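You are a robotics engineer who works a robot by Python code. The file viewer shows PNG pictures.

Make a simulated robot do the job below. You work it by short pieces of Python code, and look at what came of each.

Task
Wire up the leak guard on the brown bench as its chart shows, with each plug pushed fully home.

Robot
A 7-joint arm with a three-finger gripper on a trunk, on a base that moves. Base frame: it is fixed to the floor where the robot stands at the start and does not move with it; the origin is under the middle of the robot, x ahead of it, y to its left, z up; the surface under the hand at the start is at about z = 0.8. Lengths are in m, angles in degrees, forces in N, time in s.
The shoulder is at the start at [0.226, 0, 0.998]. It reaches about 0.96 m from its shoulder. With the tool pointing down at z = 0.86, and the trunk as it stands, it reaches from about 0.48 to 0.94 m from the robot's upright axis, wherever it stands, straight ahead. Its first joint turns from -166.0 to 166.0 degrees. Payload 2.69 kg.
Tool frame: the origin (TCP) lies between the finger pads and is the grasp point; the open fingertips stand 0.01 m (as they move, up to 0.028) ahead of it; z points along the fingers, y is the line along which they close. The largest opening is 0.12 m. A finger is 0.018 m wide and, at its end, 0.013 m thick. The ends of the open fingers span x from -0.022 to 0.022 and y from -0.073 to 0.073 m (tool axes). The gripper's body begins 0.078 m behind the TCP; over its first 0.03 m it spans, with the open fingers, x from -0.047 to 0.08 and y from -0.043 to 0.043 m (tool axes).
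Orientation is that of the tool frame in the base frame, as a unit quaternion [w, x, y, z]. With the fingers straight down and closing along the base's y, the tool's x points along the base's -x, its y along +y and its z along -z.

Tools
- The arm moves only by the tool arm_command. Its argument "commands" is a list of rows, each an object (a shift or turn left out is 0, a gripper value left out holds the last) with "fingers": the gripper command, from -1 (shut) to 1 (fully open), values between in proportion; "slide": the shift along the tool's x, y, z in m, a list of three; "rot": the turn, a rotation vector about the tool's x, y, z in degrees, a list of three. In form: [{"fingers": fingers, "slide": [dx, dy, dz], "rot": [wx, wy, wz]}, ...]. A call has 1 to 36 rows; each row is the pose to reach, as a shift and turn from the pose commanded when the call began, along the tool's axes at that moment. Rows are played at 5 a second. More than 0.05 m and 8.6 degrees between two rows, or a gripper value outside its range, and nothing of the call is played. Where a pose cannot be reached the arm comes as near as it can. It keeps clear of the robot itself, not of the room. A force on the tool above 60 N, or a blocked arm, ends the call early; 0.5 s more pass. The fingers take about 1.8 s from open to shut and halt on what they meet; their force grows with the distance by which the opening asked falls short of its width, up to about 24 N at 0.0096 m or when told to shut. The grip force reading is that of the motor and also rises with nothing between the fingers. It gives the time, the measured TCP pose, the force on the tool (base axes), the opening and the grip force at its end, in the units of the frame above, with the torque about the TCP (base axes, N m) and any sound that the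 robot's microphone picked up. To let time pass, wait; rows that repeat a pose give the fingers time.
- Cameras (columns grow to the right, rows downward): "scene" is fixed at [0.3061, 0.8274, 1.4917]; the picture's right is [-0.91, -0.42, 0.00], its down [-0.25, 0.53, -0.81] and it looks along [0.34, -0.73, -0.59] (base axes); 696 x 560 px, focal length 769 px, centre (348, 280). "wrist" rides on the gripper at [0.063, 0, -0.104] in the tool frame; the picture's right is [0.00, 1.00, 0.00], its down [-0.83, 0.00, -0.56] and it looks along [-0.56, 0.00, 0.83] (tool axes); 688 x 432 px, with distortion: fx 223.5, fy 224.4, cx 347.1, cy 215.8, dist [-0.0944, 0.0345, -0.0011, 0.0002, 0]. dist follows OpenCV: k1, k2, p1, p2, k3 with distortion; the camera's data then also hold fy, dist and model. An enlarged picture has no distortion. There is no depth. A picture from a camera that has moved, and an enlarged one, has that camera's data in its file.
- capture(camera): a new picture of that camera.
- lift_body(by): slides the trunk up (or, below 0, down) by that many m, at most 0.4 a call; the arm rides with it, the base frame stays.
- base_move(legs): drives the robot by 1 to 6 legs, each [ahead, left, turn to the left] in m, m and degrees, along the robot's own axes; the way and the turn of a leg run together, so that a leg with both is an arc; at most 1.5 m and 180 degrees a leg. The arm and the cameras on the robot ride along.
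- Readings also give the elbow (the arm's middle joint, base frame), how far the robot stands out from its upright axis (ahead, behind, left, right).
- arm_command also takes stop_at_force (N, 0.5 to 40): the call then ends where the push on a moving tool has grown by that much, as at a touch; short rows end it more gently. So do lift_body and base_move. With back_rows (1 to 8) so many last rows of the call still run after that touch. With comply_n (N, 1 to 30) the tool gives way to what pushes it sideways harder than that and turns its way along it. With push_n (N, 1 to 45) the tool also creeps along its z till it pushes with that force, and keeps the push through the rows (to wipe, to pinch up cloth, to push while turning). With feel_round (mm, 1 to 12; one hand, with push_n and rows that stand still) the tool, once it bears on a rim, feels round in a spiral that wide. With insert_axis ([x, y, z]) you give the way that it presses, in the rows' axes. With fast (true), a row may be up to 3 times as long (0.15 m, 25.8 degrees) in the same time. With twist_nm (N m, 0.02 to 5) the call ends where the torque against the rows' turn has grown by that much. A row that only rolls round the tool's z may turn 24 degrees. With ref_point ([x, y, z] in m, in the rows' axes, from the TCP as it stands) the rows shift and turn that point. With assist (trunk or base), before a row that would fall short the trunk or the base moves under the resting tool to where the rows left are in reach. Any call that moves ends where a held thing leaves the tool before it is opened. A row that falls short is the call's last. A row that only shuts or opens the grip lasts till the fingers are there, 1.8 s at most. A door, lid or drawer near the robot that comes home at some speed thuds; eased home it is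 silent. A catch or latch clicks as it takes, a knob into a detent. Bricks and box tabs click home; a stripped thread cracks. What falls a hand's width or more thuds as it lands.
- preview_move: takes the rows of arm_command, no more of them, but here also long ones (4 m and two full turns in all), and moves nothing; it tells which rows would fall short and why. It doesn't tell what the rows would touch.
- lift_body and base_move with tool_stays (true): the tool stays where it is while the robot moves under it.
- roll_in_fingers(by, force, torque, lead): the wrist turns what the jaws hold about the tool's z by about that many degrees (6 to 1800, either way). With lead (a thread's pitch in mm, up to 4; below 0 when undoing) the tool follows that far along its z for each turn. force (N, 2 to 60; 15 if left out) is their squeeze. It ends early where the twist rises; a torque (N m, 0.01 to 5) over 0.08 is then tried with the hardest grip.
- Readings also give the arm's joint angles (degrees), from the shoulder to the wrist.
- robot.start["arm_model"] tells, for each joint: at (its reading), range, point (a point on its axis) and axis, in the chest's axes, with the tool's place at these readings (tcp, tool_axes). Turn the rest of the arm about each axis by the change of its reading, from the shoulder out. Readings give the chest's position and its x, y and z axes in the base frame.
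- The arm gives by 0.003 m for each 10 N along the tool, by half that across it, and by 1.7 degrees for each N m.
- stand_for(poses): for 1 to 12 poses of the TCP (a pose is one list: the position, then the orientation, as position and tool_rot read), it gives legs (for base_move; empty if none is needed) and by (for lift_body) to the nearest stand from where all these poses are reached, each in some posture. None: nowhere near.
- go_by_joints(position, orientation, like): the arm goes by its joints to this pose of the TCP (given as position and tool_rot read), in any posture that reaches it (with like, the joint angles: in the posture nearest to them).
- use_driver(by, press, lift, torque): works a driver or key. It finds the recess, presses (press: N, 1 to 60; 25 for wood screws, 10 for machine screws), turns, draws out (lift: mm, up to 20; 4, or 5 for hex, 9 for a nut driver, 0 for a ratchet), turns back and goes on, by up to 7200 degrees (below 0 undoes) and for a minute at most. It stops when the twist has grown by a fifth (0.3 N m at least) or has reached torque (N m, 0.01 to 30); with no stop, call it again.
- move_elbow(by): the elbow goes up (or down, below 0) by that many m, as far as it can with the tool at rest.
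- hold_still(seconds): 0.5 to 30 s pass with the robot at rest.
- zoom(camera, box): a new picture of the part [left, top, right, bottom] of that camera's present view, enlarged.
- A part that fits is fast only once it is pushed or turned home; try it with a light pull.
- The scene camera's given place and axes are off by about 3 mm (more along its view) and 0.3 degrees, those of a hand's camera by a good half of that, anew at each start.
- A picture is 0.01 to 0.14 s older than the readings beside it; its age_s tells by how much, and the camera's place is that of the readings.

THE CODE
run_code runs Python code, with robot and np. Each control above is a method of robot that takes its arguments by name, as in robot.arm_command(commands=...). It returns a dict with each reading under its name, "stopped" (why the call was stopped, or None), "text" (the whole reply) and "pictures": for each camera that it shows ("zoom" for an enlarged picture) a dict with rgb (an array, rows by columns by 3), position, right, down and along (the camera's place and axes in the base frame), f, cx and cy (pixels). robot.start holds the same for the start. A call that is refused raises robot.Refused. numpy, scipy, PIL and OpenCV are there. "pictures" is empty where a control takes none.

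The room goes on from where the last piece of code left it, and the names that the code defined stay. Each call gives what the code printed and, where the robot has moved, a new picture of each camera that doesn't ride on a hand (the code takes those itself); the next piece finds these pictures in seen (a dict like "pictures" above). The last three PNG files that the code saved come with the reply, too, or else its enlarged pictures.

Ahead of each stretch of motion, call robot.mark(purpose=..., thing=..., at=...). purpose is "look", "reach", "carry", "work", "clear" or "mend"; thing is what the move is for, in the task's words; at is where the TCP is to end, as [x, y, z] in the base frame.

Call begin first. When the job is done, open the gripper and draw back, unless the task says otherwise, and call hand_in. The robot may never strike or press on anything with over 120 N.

Request:
begin()

```text
The code runs in /workdir/runs/start0.
t: 0.0
position: [0.5199, -0.0671, 1.0601]
tool_rot: [0.001, 0.0, 1.0, 0.0]
contact_force: [0.9, -0.6, 0.3]
wrist_torque: [-0.03, 0.0, -0.01]
gripper_width: 0.1199
gripper_force: 0.1
joint angles: [-53.4, 109.5, 49.0, 119.5, 50.1, 111.9, 98.5]
elbow: [0.4472, 0.2482, 1.1404]
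trunk travel left (down, up): [-0.575, 0.038]
robot x, y, heading: [0.0007, 0.0005, -0.1]
stands out: [0.567, 0.306, 0.32, 0.306]
chest position: [0.1268, 0.0002, 0.9963]
chest axes: [[1.0, 0.0, 0.0], [0.0, 1.0, 0.0], [0.0, 0.0, 1.0]]
at 0 s; pictures: scene
```

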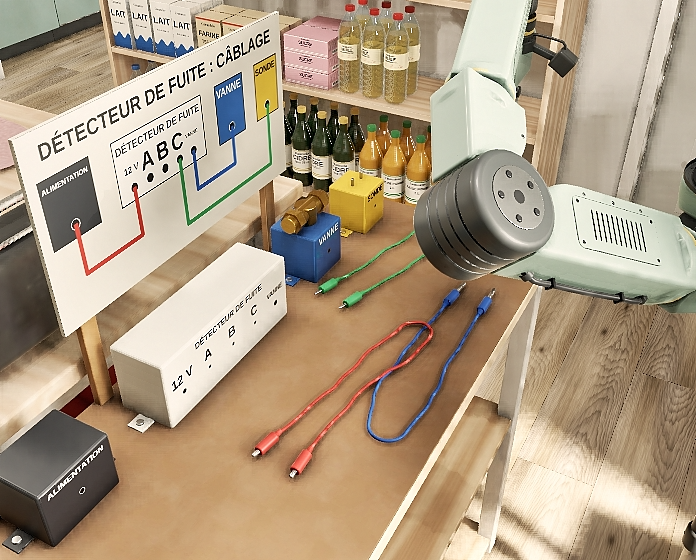

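```python
from PIL import Image
print(robot.start.keys())
for k,v in robot.start.items():
    if k not in ('pictures',): print(k, v)
print({k:(v if k!='rgb' else v.shape) for k,v in robot.start['pictures']['scene'].items()})
w=robot.capture(camera='wrist')
print({k:(v if k!='rgb' else v.shape) for k,v in w['pictures']['wrist'].items()})
Image.fromarray(w['pictures']['wrist']['rgb']).resize((1376,864),Image.LANCZOS).save('w0.png')
z=robot.zoom(camera='scene',box=[0,0,320,340])
Image.fromarray(z['pictures']['zoom']['rgb']).save('z0.png')
print({k:(v if k!='rgb' else v.shape) for k,v in z['pictures']['zoom'].items()})
z=robot.zoom(camera='scene',box=[230,150,520,380])
Image.fromarray(z['pictures']['zoom']['rgb']).save('z1.png')
```

```text
dict_keys(['stopped', 'text', 't', 'position', 'tool_rot', 'contact_force', 'wrist_torque', 'gripper_width', 'gripper_force', 'joint angles', 'elbow', 'trunk travel left (down, up)', 'robot x, y, heading', 'stands out', 'chest position', 'chest axes', 'pictures', 'arm_model'])
stopped None
text t: 0.0
position: [0.5199, -0.0671, 1.0601]
tool_rot: [0.001, 0.0, 1.0, 0.0]
contact_force: [0.9, -0.6, 0.3]
wrist_torque: [-0.03, 0.0, -0.01]
gripper_width: 0.1199
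gripper_force: 0.1
joint angles: [-53.4, 109.5, 49.0, 119.5, 50.1, 111.9, 98.5]
elbow: [0.4472, 0.2482, 1.1404]
trunk travel left (down, up): [-0.575, 0.038]
robot x, y, heading: [0.0007, 0.0005, -0.1]
stands out: [0.567, 0.306, 0.32, 0.306]
chest position: [0.1268, 0.0002, 0.9963]
chest axes: [[1.0, 0.0, 0.0], [0.0, 1.0, 0.0], [0.0, 0.0, 1.0]]
t 0.0
position [0.5199, -0.0671, 1.0601]
tool_rot [0.001, 0.0, 1.0, 0.0]
contact_force [0.9, -0.6, 0.3]
wrist_torque [-0.03, 0.0, -0.01]
gripper_width 0.1199
gripper_force 0.1
joint angles [-53.4, 109.5, 49.0, 119.5, 50.1, 111.9, 98.5]
elbow [0.4472, 0.2482, 1.1404]
trunk travel left (down, up) [-0.575, 0.038]
robot x, y, heading [0.0007, 0.0005, -0.1]
stands out [0.567, 0.306, 0.32, 0.306]
chest position [0.1268, 0.0002, 0.9963]
chest axes [[1.0, 0.0, 0.0], [0.0, 1.0, 0.0], [0.0, 0.0, 1.0]]
arm_model {'at': [-53.39, 109.51, 49.02, 119.54, 50.08, 111.91, 98.48], 'range': [[-164.0, 164.0], [-66.0, 124.0], [-147.0, 147.0], [2.0, 147.0], [-164.0, 164.0], [-115.0, 115.0], [-172.0, 172.0]], 'point': [[0.1, 0.0, 0.1], [0.1, 0.0, 0.0], [0.1607, 0.0817, 0.0361], [0.3192, 0.2503, 0.142], [0.3604, 0.1569, 0.206], [0.3938, -0.0677, 0.2974], [0.3938, -0.0677, 0.2274]], 'axis': [[0.0, 0.0, -1.0], [0.8027, -0.5964, 0.0], [0.5622, 0.7566, 0.3339], [0.6767, -0.1888, -0.7116], [0.1365, -0.9176, 0.3732], [0.9891, 0.1471, -0.0001], [-0.0001, -0.0001, -1.0]], 'slides': [False, False, False, False, False, False, False], 'tcp': [0.3938, -0.0678, 0.062], 'tool_axes': [[-1.0, 0.0003, 0.0001], [0.0003, 1.0, -0.0001], [-0.0001, -0.0001, -1.0]]}
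{'position': array([0.3061, 0.8274, 1.4917]), 'right': array([-0.9066, -0.4219,  0.    ]), 'down': array([-0.2474,  0.5316, -0.8101]), 'along': array([ 0.3418, -0.7344, -0.5864]), 'f': 769.3, 'cx': 348.0, 'cy': 280.0, 'age_s': 0.094, 'rgb': (560, 696, 3)}
{'position': array([ 0.4584, -0.0688,  1.1653]), 'right': array([-4.e-03,  1.e+00, -4.e-04]), 'down': array([0.8315, 0.0035, 0.5557]), 'along': array([ 0.5557,  0.0018, -0.8315]), 'f': 223.5, 'cx': 347.1, 'cy': 215.8, 'fy': 224.4, 'dist': array([-0.0944,  0.0345, -0.0011,  0.0002,  0.    ]), 'model': 'radial', 'age_s': 0.049, 'rgb': (432, 688, 3)}
{'position': array([0.3061, 0.8274, 1.4917]), 'right': array([-0.9066, -0.4219,  0.    ]), 'down': array([-0.2474,  0.5316, -0.8101]), 'along': array([ 0.3418, -0.7344, -0.5864]), 'f': 1267.1, 'cx': 573.2, 'cy': 461.2, 'age_s': 0.094, 'rgb': (560, 696, 3)}
at 0 s; pictures: w0.png, z0.png, z1.png
```

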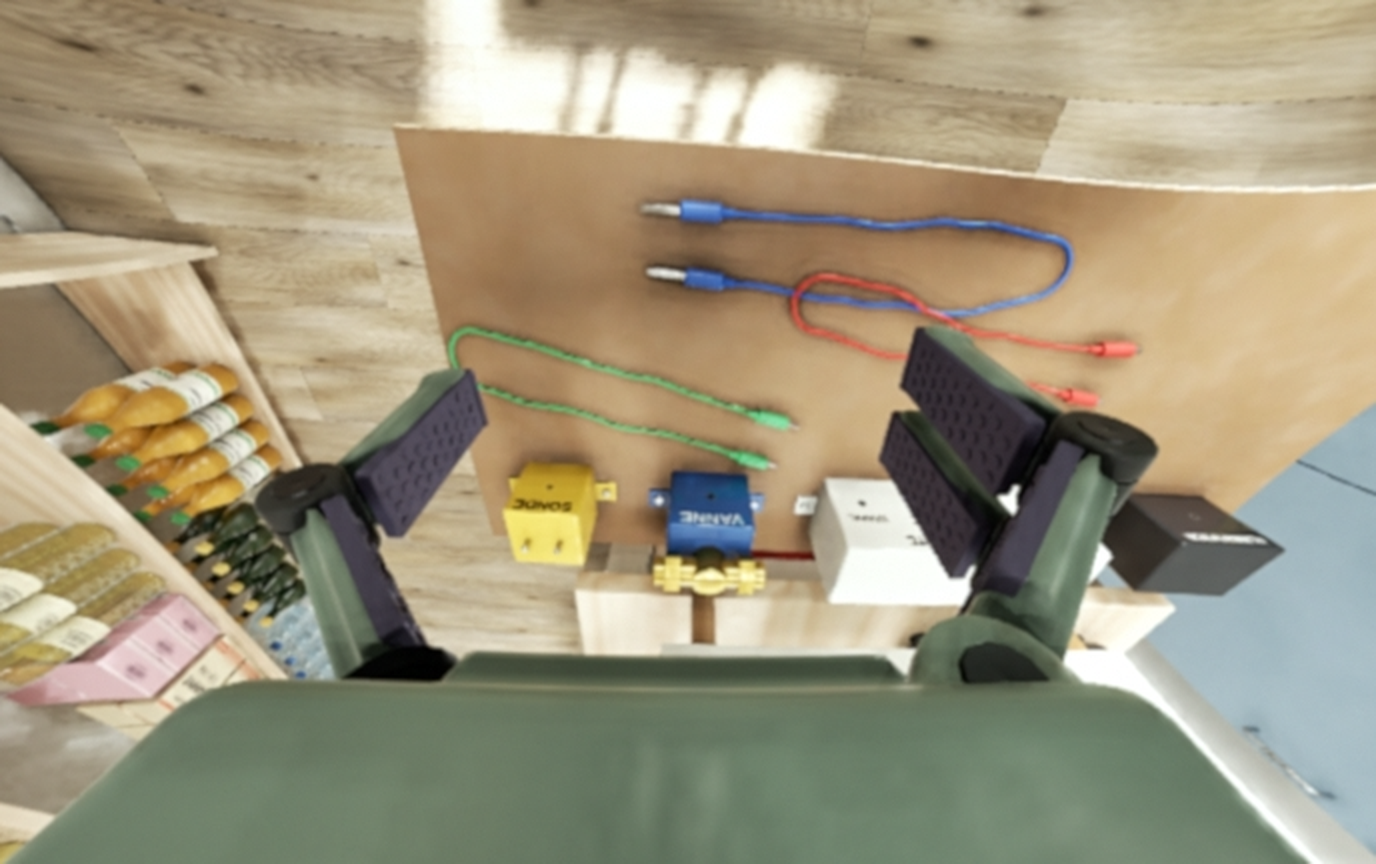

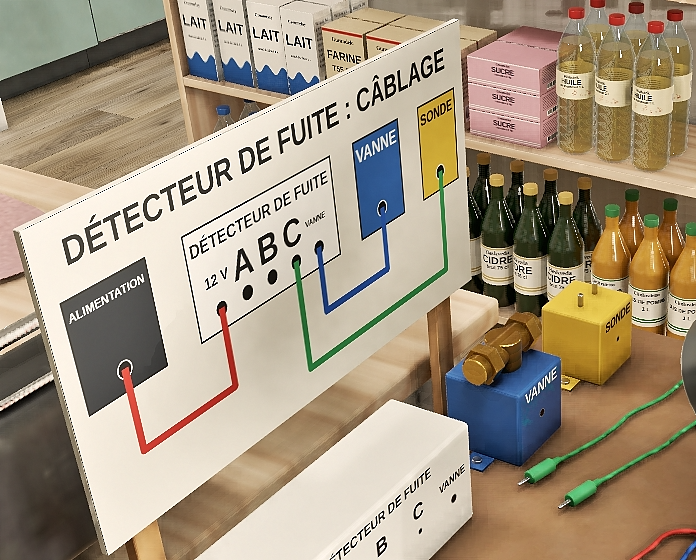

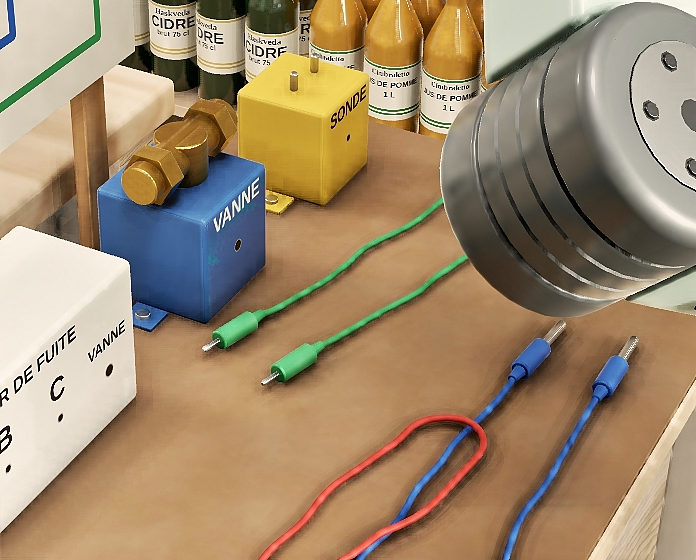

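```python
import cv2, pickle
from scipy.spatial.transform import Rotation as Rot
P={}
def Z(name,cam,box,scale=1.5):
    z=robot.zoom(camera=cam,box=box)['pictures']['zoom']
    P[name]=z
    im=Image.fromarray(z['rgb'])
    if scale!=1: im=im.resize((int(im.width*scale),int(im.height*scale)),Image.LANCZOS)
    im.save(name+'.png')
    z['scale']=scale
    print(name,z['rgb'].shape,z['f'],z['cx'],z['cy'])
    return z
P['w0']=w['pictures']['wrist']; P['s0']=robot.start['pictures']['scene']
Z('a0','scene',[0,400,174,540],2)
Z('a1','scene',[140,260,314,400],2)
Z('a2','scene',[220,400,336,493],2)
```

```text
a0 (560, 696, 3) 3077.2 1392.0 -480.0
a1 (560, 696, 3) 3077.2 832.0 80.0
a2 (560, 696, 3) 4615.8 768.0 -719.0
at 0 s; pictures: a0.png, a1.png, a2.png
```

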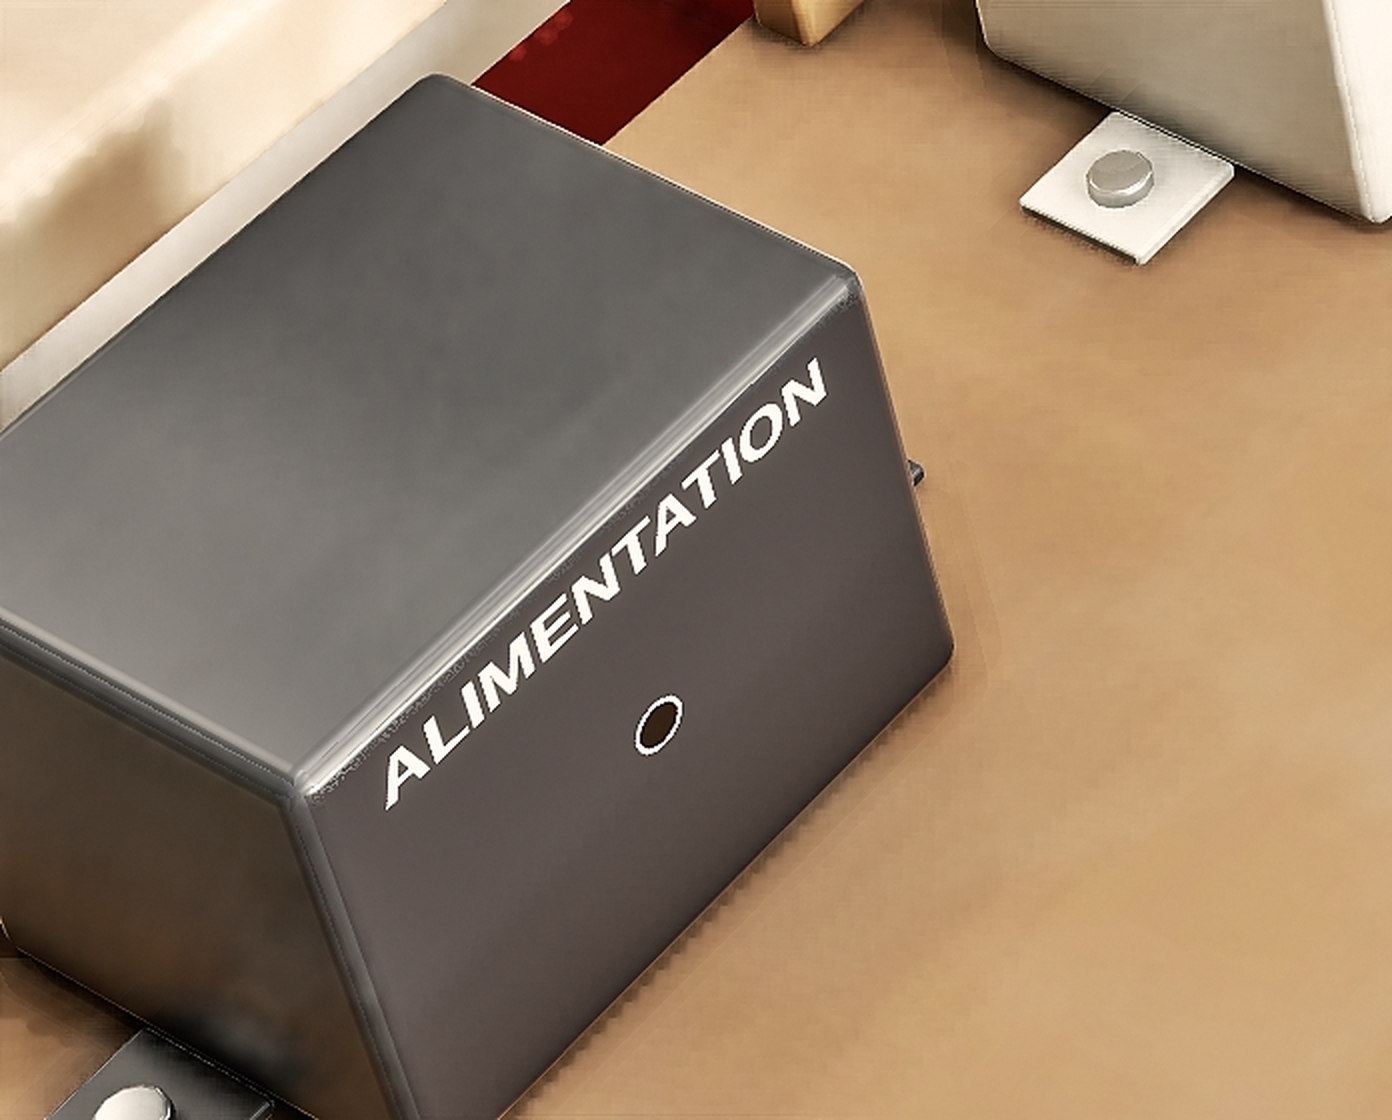

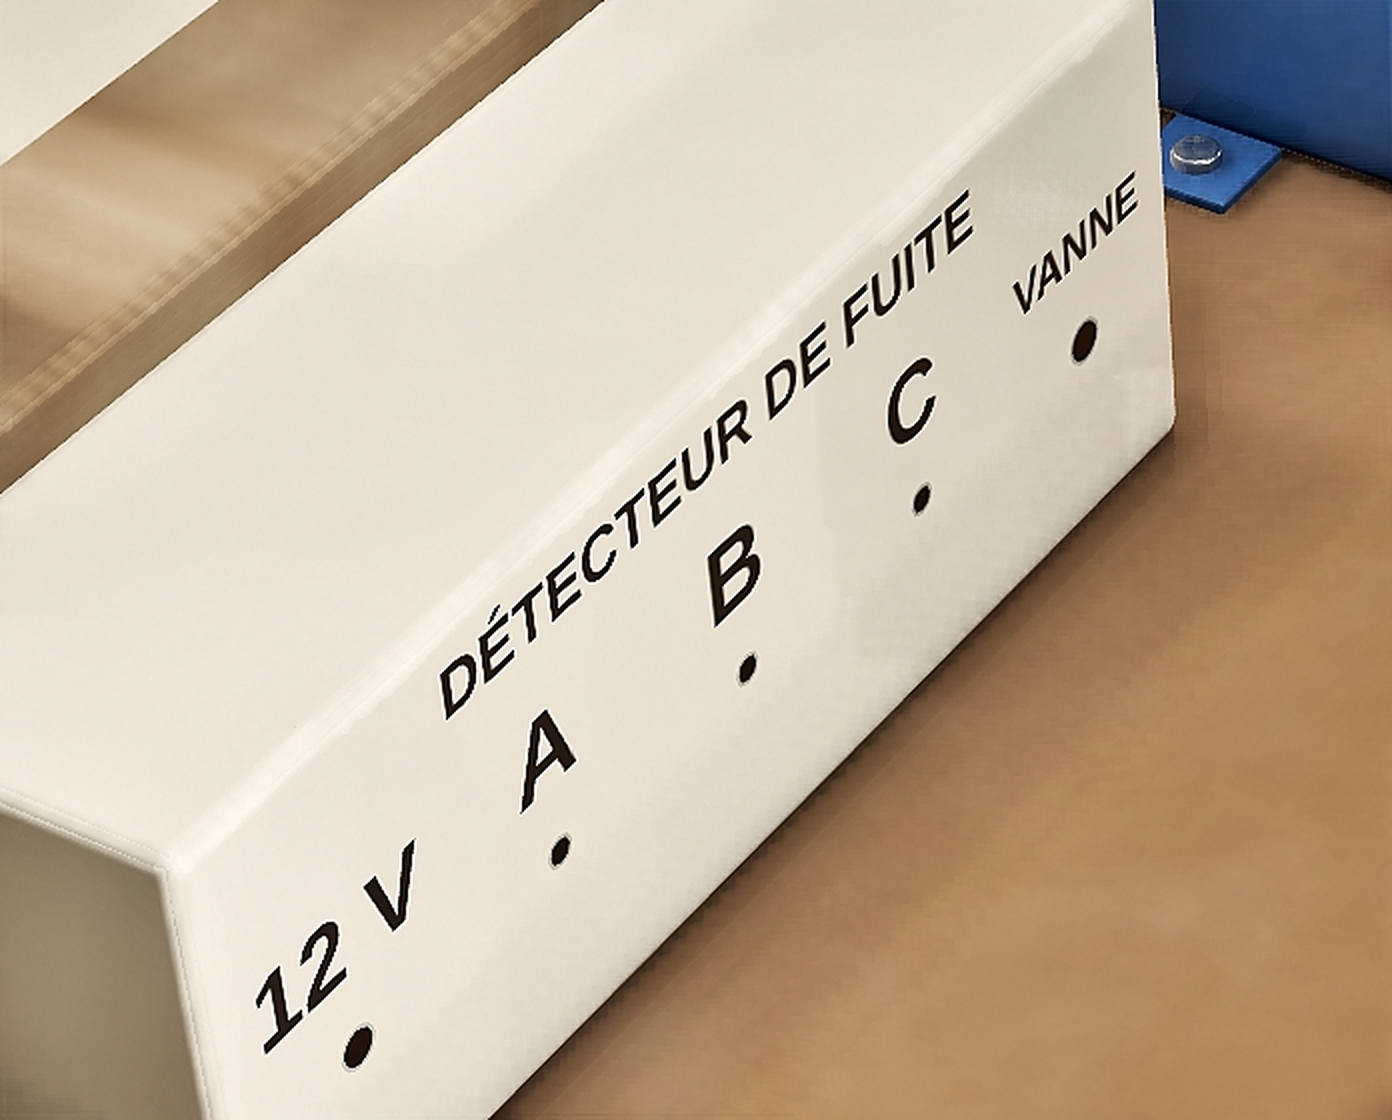

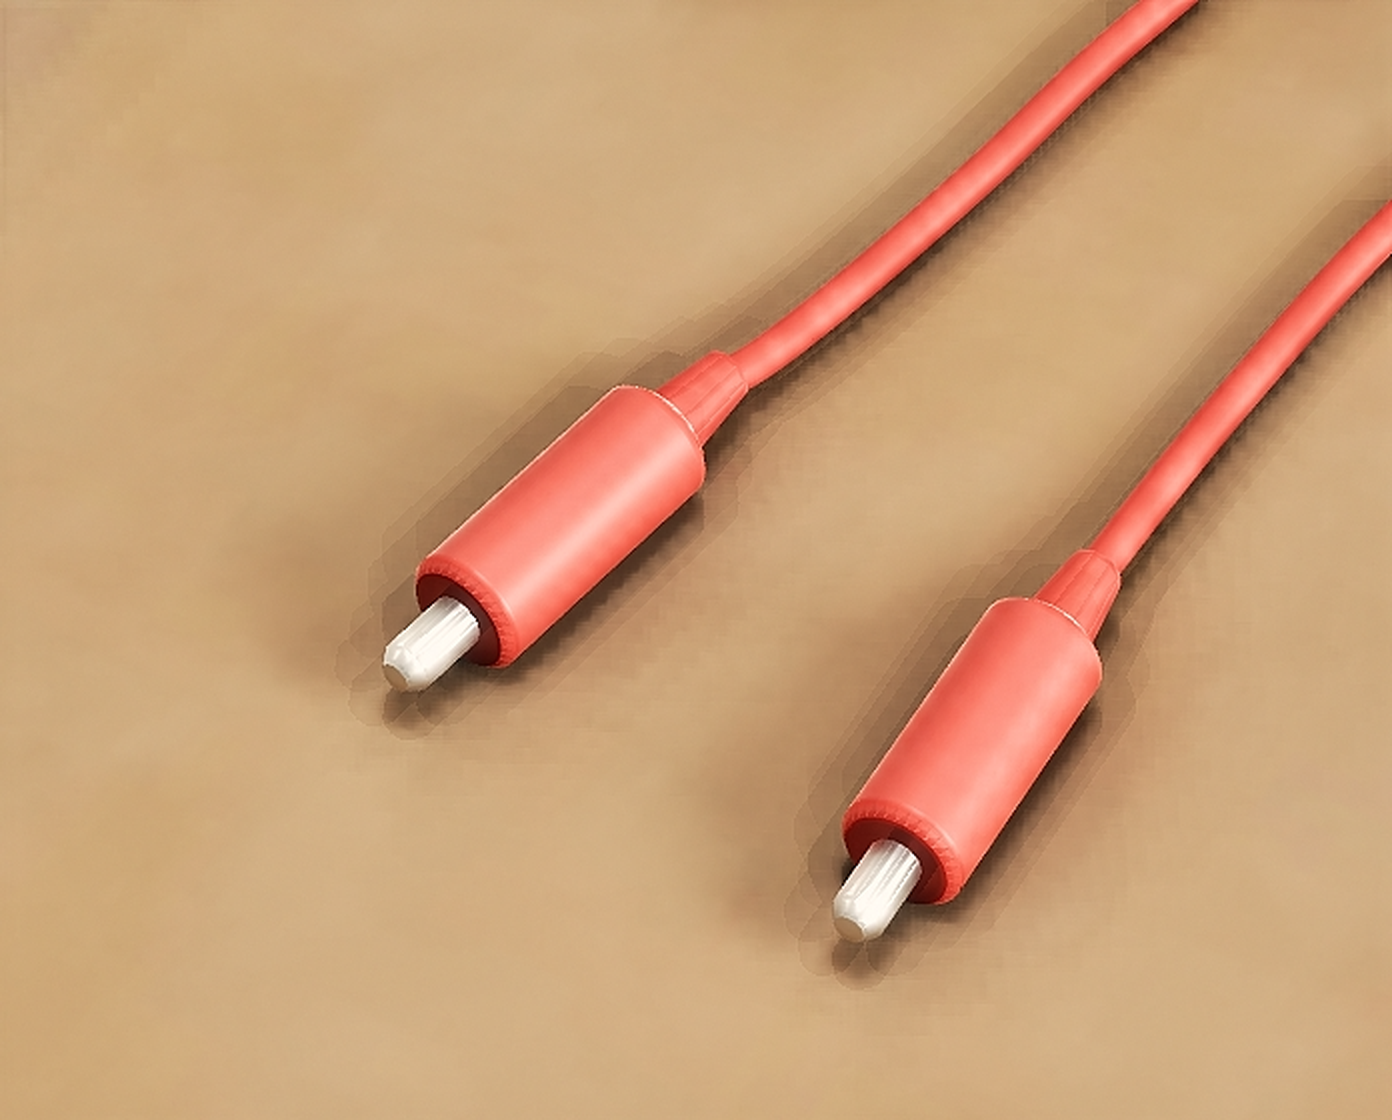

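```python
Z('a3','scene',[295,240,411,333],2)
Z('a4','scene',[410,260,526,353],2)
Z('a5','scene',[262,160,401,272],2)
```

```text
a3 (560, 696, 3) 4615.8 318.0 241.0
a4 (560, 696, 3) 4615.8 -372.0 121.0
a5 (560, 696, 3) 3846.5 430.5 600.0
at 0 s; pictures: a3.png, a4.png, a5.png
```

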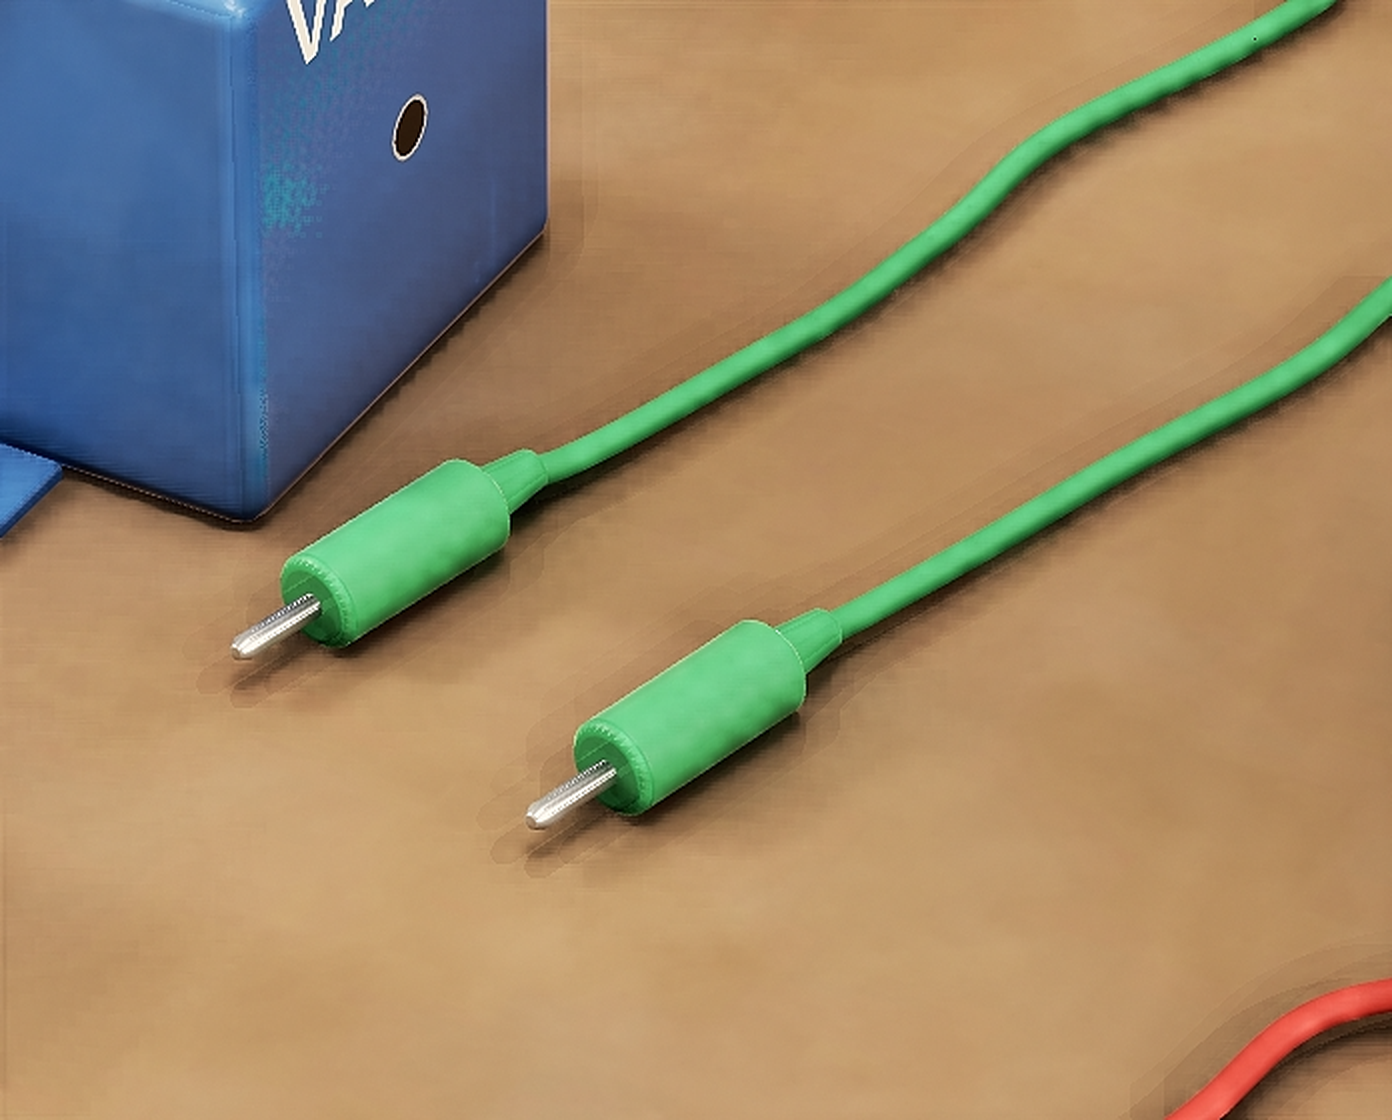

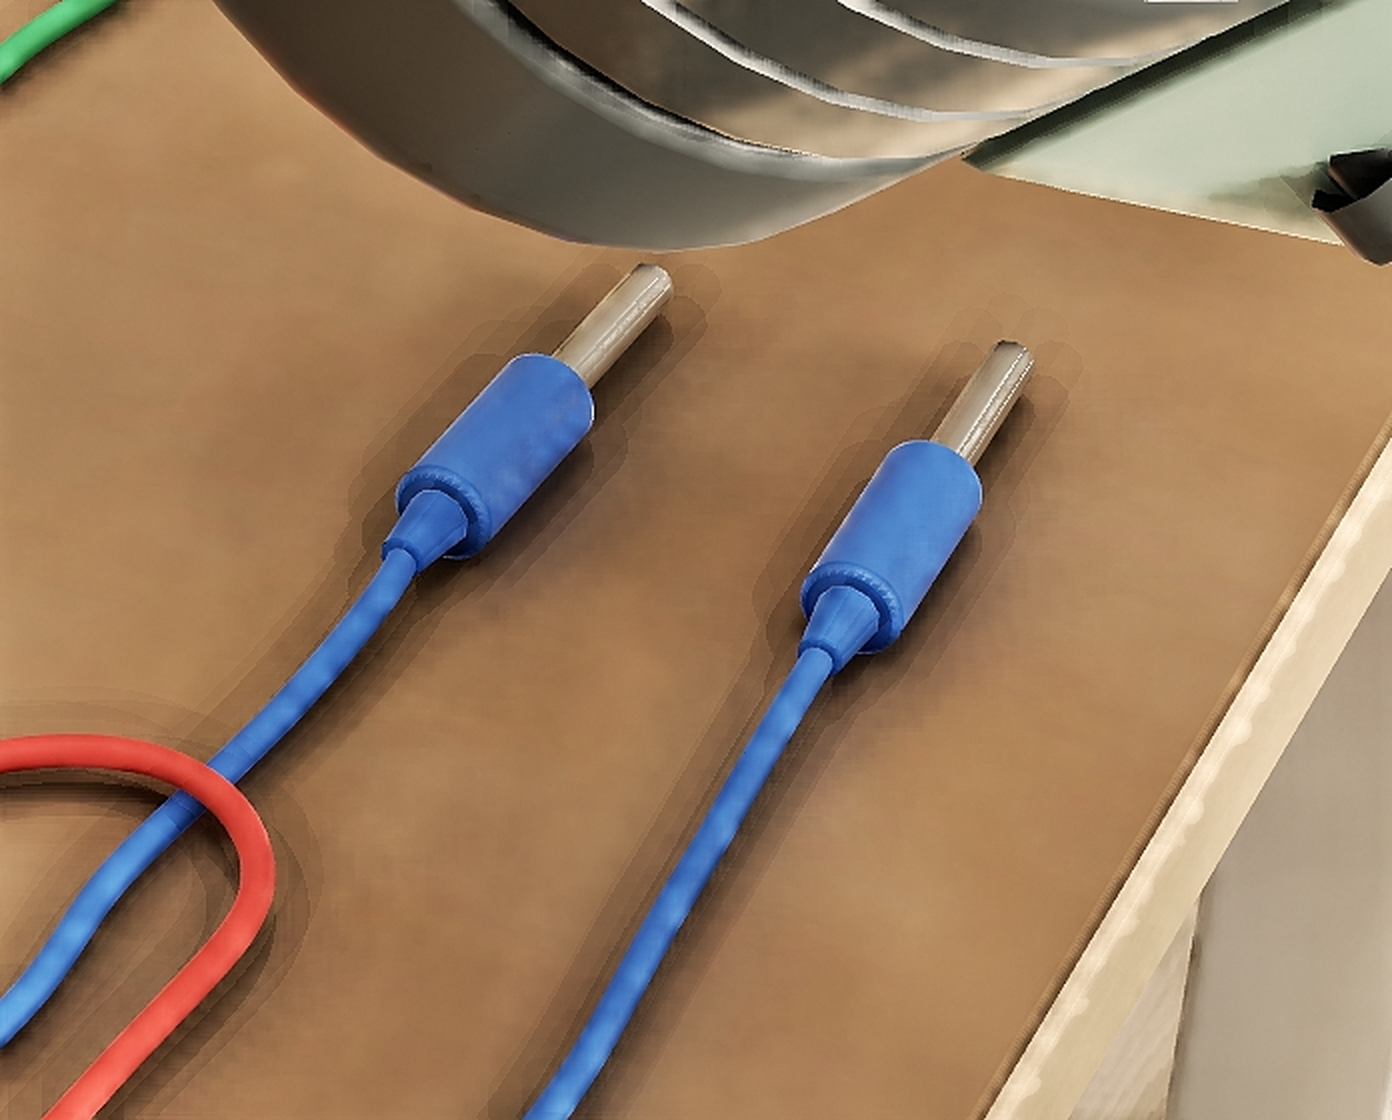

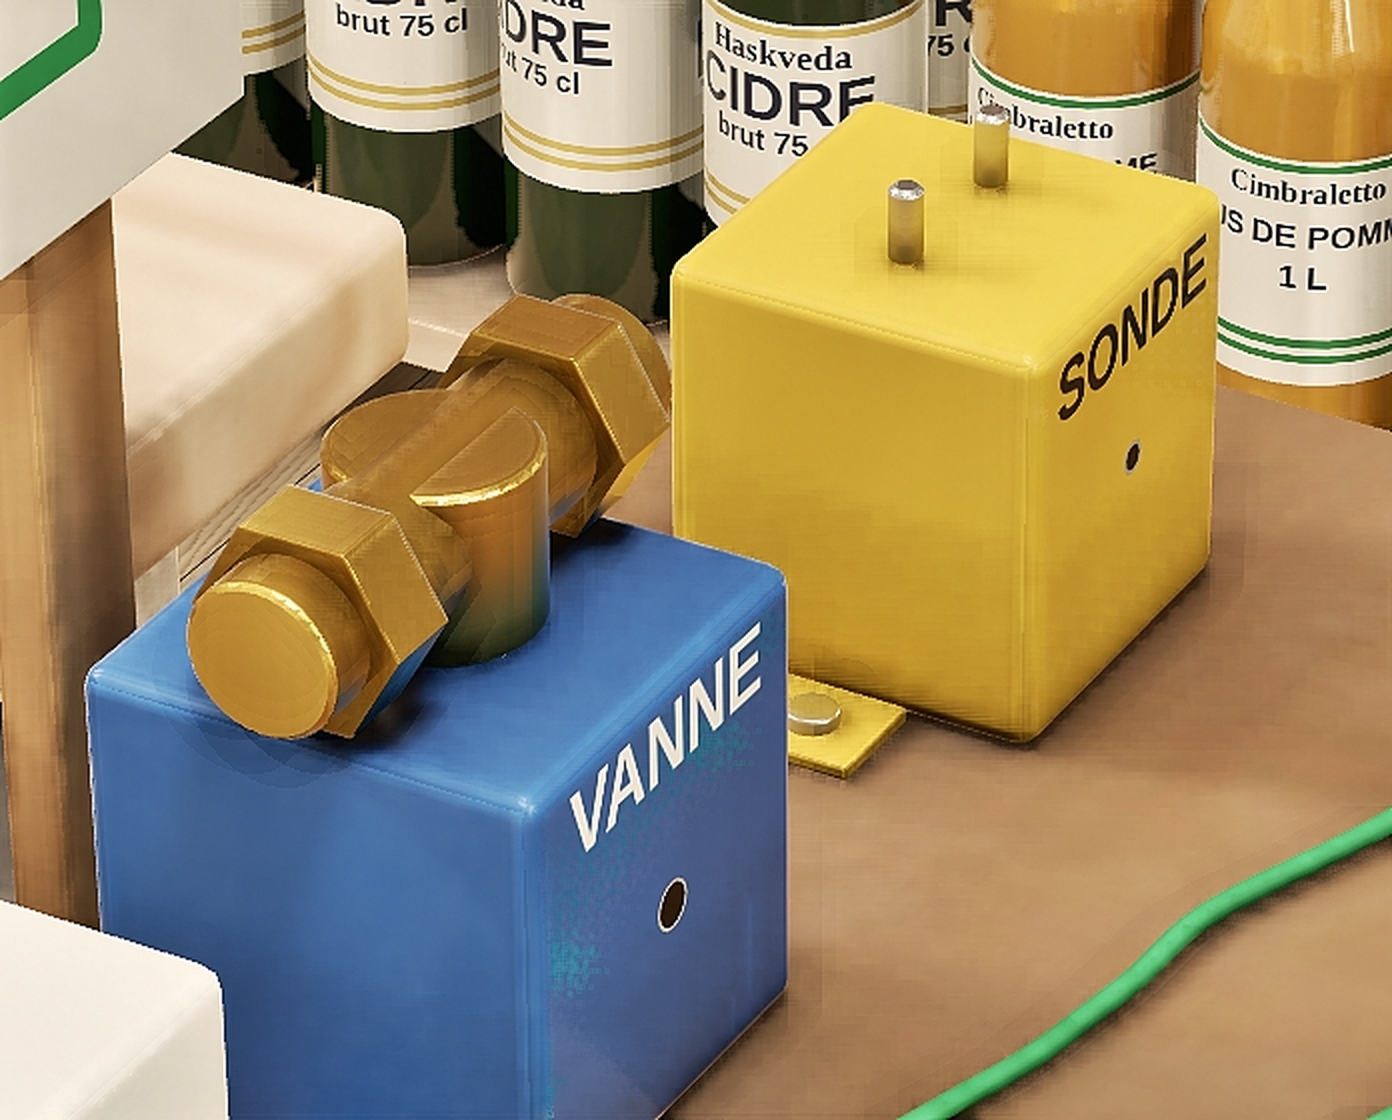

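```python
Z('b0','wrist',[290,60,462,168],2)
Z('b1','wrist',[240,180,452,313],2)
Z('b2','wrist',[480,140,688,300],2)
```

```text
b0 (433, 688, 3) 836.1 228.6 612.2
b1 (433, 688, 3) 699.1 347.6 116.2
b2 (433, 688, 3) 568.5 -274.6 204.1
at 0 s; pictures: b0.png, b1.png, b2.png
```

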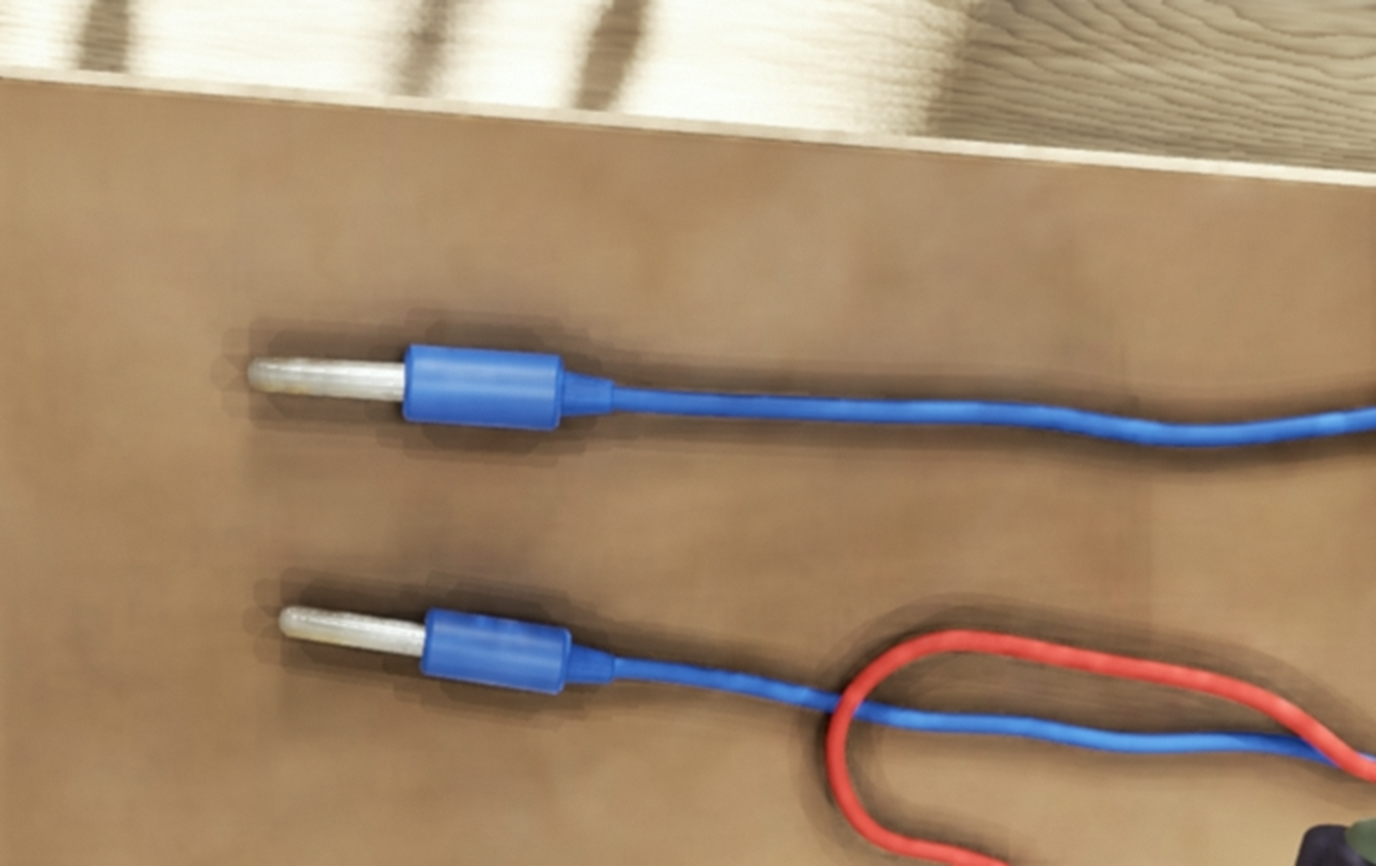

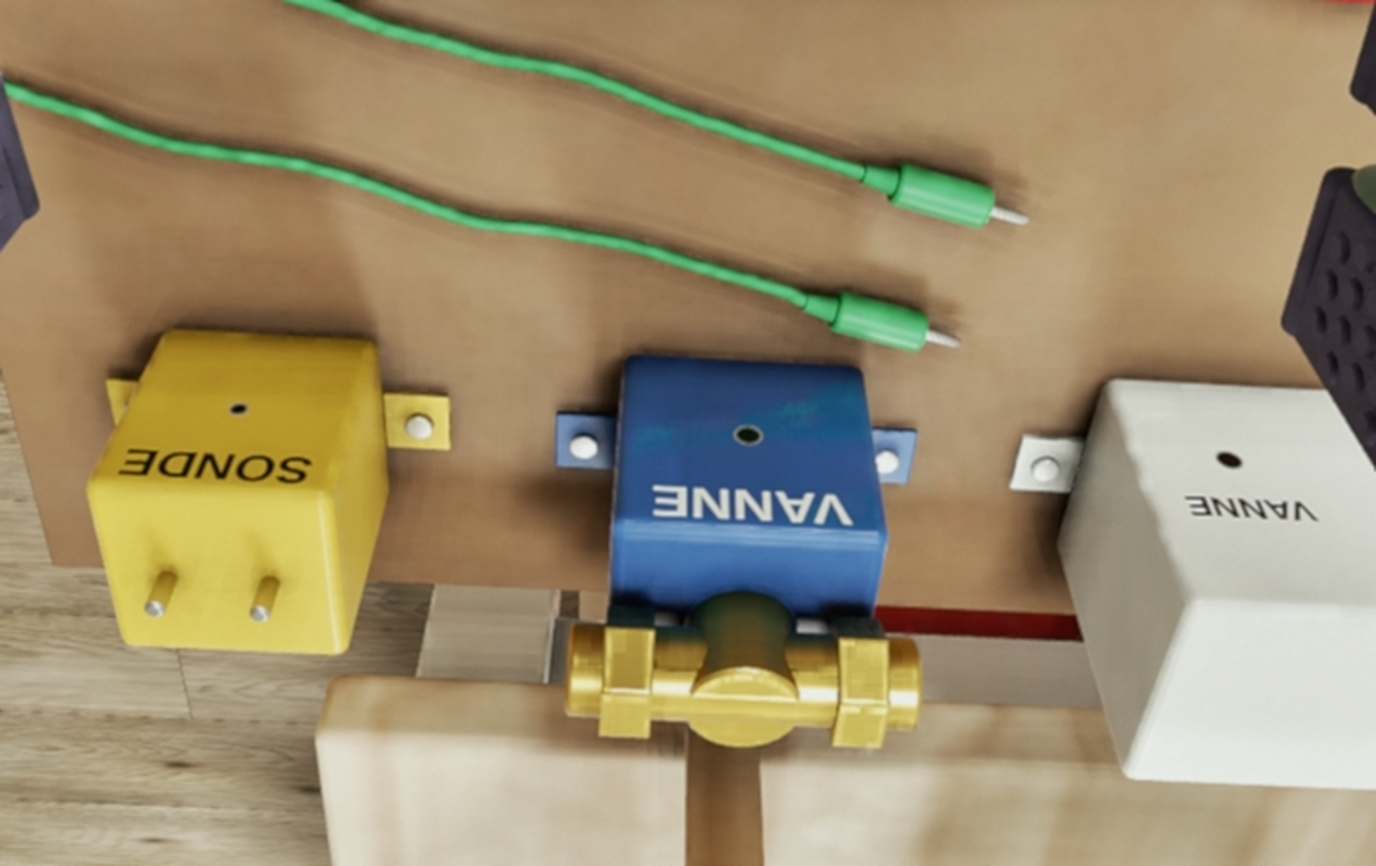

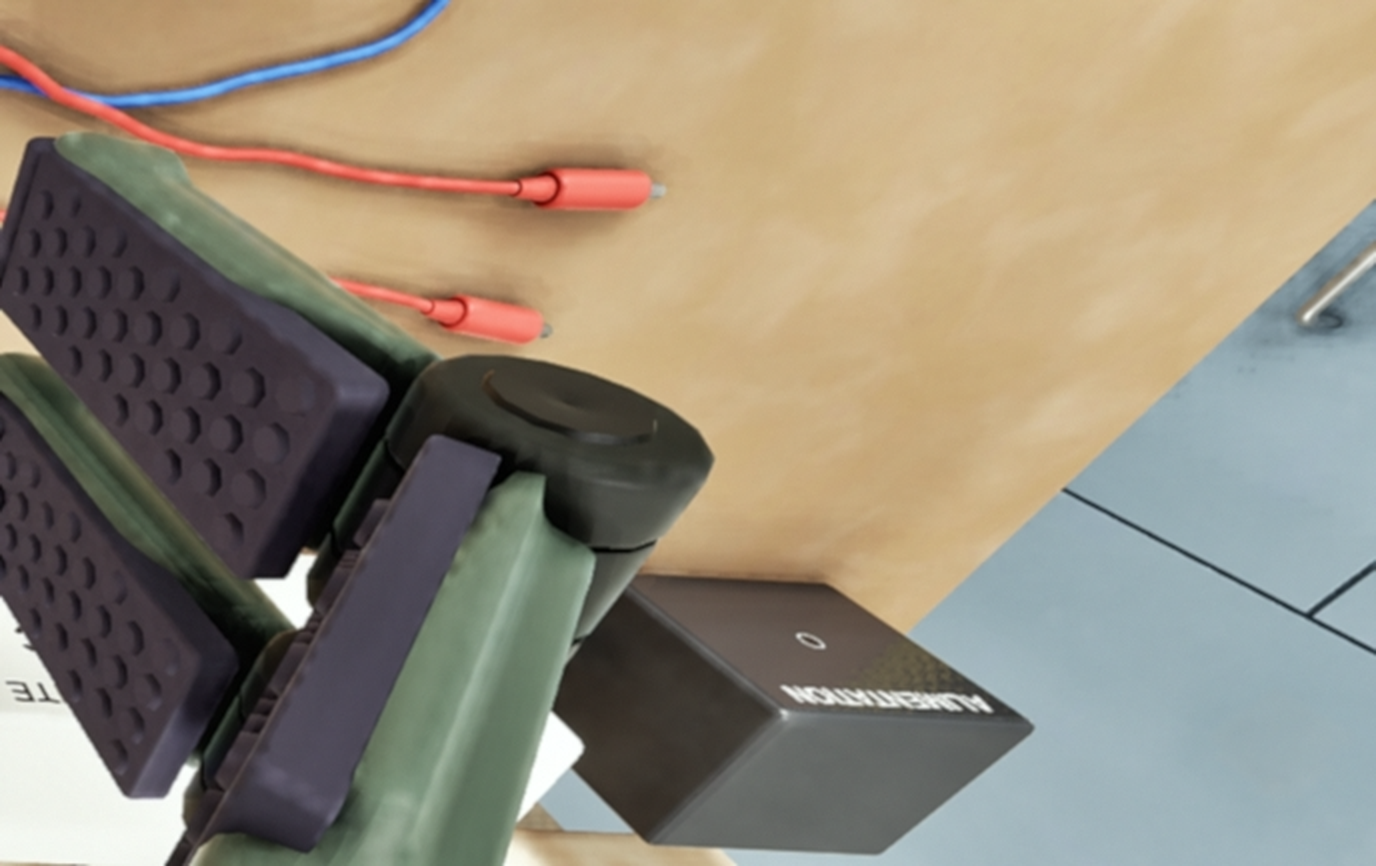

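```python
np.set_printoptions(precision=4,suppress=True,linewidth=150)
def ray(p,u,v):
    if isinstance(p,str): p=P[p]
    s=p.get('scale',1); u=u/s; v=v/s
    if 'dist' in p and p['dist'] is not None and np.any(p['dist']):
        K=np.array([[p['f'],0,p['cx']],[0,p.get('fy',p['f']),p['cy']],[0,0,1]])
        x,y=cv2.undistortPoints(np.array([[[u,v]]],float),K,np.array(p['dist']))[0,0]
    else:
        x=(u-p['cx'])/p['f']; y=(v-p['cy'])/p.get('fy',p['f'])
    d=p['along']+x*p['right']+y*p['down']
    return np.array(p['position']),d/np.linalg.norm(d)
def tri(*obs):
    A=np.zeros((3,3));b=np.zeros(3);R=[ray(*o) for o in obs]
    for o,d in R:
        M=np.eye(3)-np.outer(d,d);A+=M;b+=M@o
    X=np.linalg.solve(A,b)
    return X,[round(float(np.linalg.norm(np.cross(X-o,d)))*1000,2) for o,d in R]
def onz(p,u,v,z):
    o,d=ray(p,u,v); return o+d*(z-o[2])/d[2]
def proj(p,X):
    if isinstance(p,str): p=P[p]
    s=p.get('scale',1); d=np.array(X)-p['position']
    x=d@p['right']/(d@p['along']); y=d@p['down']/(d@p['along'])
    if 'dist' in p and p['dist'] is not None and np.any(p['dist']):
        k1,k2,p1,p2,k3=p['dist']; r2=x*x+y*y; f=1+k1*r2+k2*r2*r2+k3*r2**3
        x,y=x*f+2*p1*x*y+p2*(r2+2*x*x), y*f+p1*(r2+2*y*y)+2*p2*x*y
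    return np.array([(p['cx']+p['f']*x)*s,(p['cy']+p.get('fy',p['f'])*y)*s])
print({k:(v if k!='rgb' else v.shape) for k,v in P['b1'].items()})
print('alim',tri(('a0',658.5,724),('b2',810,641)))
print('detV',tri(('a1',1084,342),('b1',1229,460)))
print('vanne',tri(('a5',672,905),('b1',748,435)),tri(('a3',409.5,127),('b1',748,435)))
print('sonde',tri(('a5',1132,457),('b1',238,409)))
print('g1 tip',tri(('a3',236,651),('b1',959,343)))
print('g2 tip',tri(('a3',531,821),('b1',1027,220)))
print('b1 tip',tri(('a4',657,277),('b0',280,621)))
print('b2 tip',tri(('a4',1016,352),('b0',248,375)))
print('r1 tip',tri(('a2',396,678),('b2',551,331)))
print('r2 tip',tri(('a2',850,929),('b2',665,191)))
print('screw y',tri(('a5',815,708),('b1',419,427)))
print('screw b',tri(('a1',1196,150),('b1',887,462)))
print('pin',tri(('a5',906,185),('b1',259,614)),tri(('a5',991,110),('b1',154,608)))
```

```text
{'position': array([ 0.4584, -0.0688,  1.1653]), 'right': array([-0.004 ,  1.    , -0.0004]), 'down': array([0.8315, 0.0035, 0.5557]), 'along': array([ 0.5557,  0.0018, -0.8315]), 'f': 699.1, 'cx': 347.6, 'cy': 116.2, 'age_s': 0.049, 'rgb': (433, 688, 3), 'scale': 2}
alim (array([0.7811, 0.4698, 0.8413]), [1.9, 1.9])
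detV (array([0.7581, 0.0996, 0.8393]), [2.63, 2.63])
vanne (array([ 0.7489, -0.0511,  0.8384]), [2.82, 2.82]) (array([ 0.7488, -0.0511,  0.8386]), [2.78, 2.78])
sonde (array([ 0.7396, -0.2074,  0.8373]), [3.13, 3.13])
g1 tip (array([0.7393, 0.0184, 0.8048]), [2.54, 2.54])
g2 tip (array([0.6914, 0.034 , 0.8047]), [2.48, 2.48])
b1 tip (array([ 0.5465, -0.1061,  0.8011]), [2.18, 2.18])
b2 tip (array([ 0.5004, -0.11  ,  0.8007]), [1.81, 1.81])
r1 tip (array([0.6604, 0.3296, 0.8069]), [1.89, 1.89])
r2 tip (array([0.6062, 0.3384, 0.8072]), [1.91, 1.91])
screw y (array([ 0.7768, -0.1615,  0.8037]), [2.96, 2.96])
screw b (array([ 0.792 , -0.0008,  0.8045]), [2.54, 2.54])
pin (array([ 0.7746, -0.1937,  0.8875]), [2.8, 2.8]) (array([ 0.7727, -0.2238,  0.8872]), [2.69, 2.69])
at 0 s; pictures: none, as the robot has not moved
```

```python
def qR(q): return Rot.from_quat([q[1],q[2],q[3],q[0]]).as_matrix()
def Rq(R):
    q=Rot.from_matrix(R).as_quat(); return [q[3],q[0],q[1],q[2]]
def zoom_at(cam,X,base=None,mag=6,name=None):
    # enlarged picture centred on 3D point X
    if base is None: base=robot.capture(camera=cam)['pictures'][cam]
    b=dict(base); b['scale']=1
    u,v=proj(b,X); H,W=base['rgb'].shape[:2]
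    w_,h_=W/mag,H/mag
    l=min(max(u-w_/2,0),W-w_); t=min(max(v-h_/2,0),H-h_)
    z=robot.zoom(camera=cam,box=[int(l),int(t),int(l+w_),int(t+h_)])['pictures']['zoom']
    z['scale']=1
    if name: P[name]=z
    return z
def blob(p,uv,rad=25,dark=True):
    # centre of the dark socket hole near uv
    g=p['rgb'].astype(float).max(axis=2)
    u,v=int(uv[0]),int(uv[1]); l,t=max(u-rad,0),max(v-rad,0)
    c=g[t:v+rad,l:u+rad]
    cs=cv2.GaussianBlur(c,(0,0),1.5)
    iy,ix=np.unravel_index(np.argmin(cs),cs.shape)
    lo=cs[iy,ix]; hi=np.median(c)
    m=(c<(lo+hi)/2).astype(np.uint8)
    n,lab=cv2.connectedComponents(m,connectivity=4)
    mm=lab==lab[iy,ix]
    ys,xs=np.nonzero(mm)
    return np.array([xs.mean()+l+.5,ys.mean()+t+.5]),int(mm.sum())
def sheet(items,fn,half=50,k=3,cols=5):
    tiles=[]
    for p,uv,lab in items:
        u,v=int(round(uv[0])),int(round(uv[1]))
        im=cv2.copyMakeBorder(p['rgb'],half,half,half,half,cv2.BORDER_CONSTANT)
        c=im[max(v,0):v+2*half,max(u,0):u+2*half]
        c=cv2.resize(c,(2*half*k,2*half*k),interpolation=cv2.INTER_CUBIC)
        x=(uv[0]-u+half)*k-.5;y=(uv[1]-v+half)*k-.5
        cv2.drawMarker(c,(int(round(x)),int(round(y))),(255,0,255),cv2.MARKER_CROSS,9,1)
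        cv2.putText(c,lab,(3,15),0,.5,(255,0,0),1)
        tiles.append(c)
    while len(tiles)%cols: tiles.append(np.zeros_like(tiles[0]))
    Image.fromarray(np.vstack([np.hstack(tiles[i:i+cols]) for i in range(0,len(tiles),cols)])).save(fn)
OBS=[]  # (feature, view id, pic, uv)
sc={'alim':('a0',658.5,724),'v12':('a1',358,1047),'A':('a1',560,851),'B':('a1',747,669),'C':('a1',922,499),'detV':('a1',1084,342),'vanne':('a5',672,905),'sonde':('a5',1132,457)}
S={k:onz(*v,0.839) for k,v in sc.items()}
items=[]
for k,X in S.items():
    z=zoom_at('scene',X,P['s0'])
    uv,n=blob(z,proj(z,X),22)
    OBS.append((k,'scene',z,uv)); items.append((z,uv,k+' %d'%n)); print(k,X)
for k,a in {'alim':('b2',810,641),'detV':('b1',1229,460),'vanne':('b1',748,435),'sonde':('b1',238,409)}.items():
    X=onz(*a,0.839)
    z=zoom_at('wrist',X,P['w0'])
    uv,n=blob(z,proj(z,X),18)
    OBS.append((k,'w0',z,uv)); items.append((z,uv,k+' %d'%n))
sheet(items,'sh.png',half=40,k=3,cols=4)
```

```text
alim [0.7804 0.4694 0.839 ]
v12 [0.7689 0.2999 0.839 ]
A [0.7654 0.2502 0.839 ]
B [0.762  0.2005 0.839 ]
C [0.7586 0.1507 0.839 ]
detV [0.7552 0.1014 0.839 ]
vanne [ 0.7452 -0.0475  0.839 ]
sonde [ 0.7348 -0.2009  0.839 ]
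at 0 s; pictures: sh.png
```

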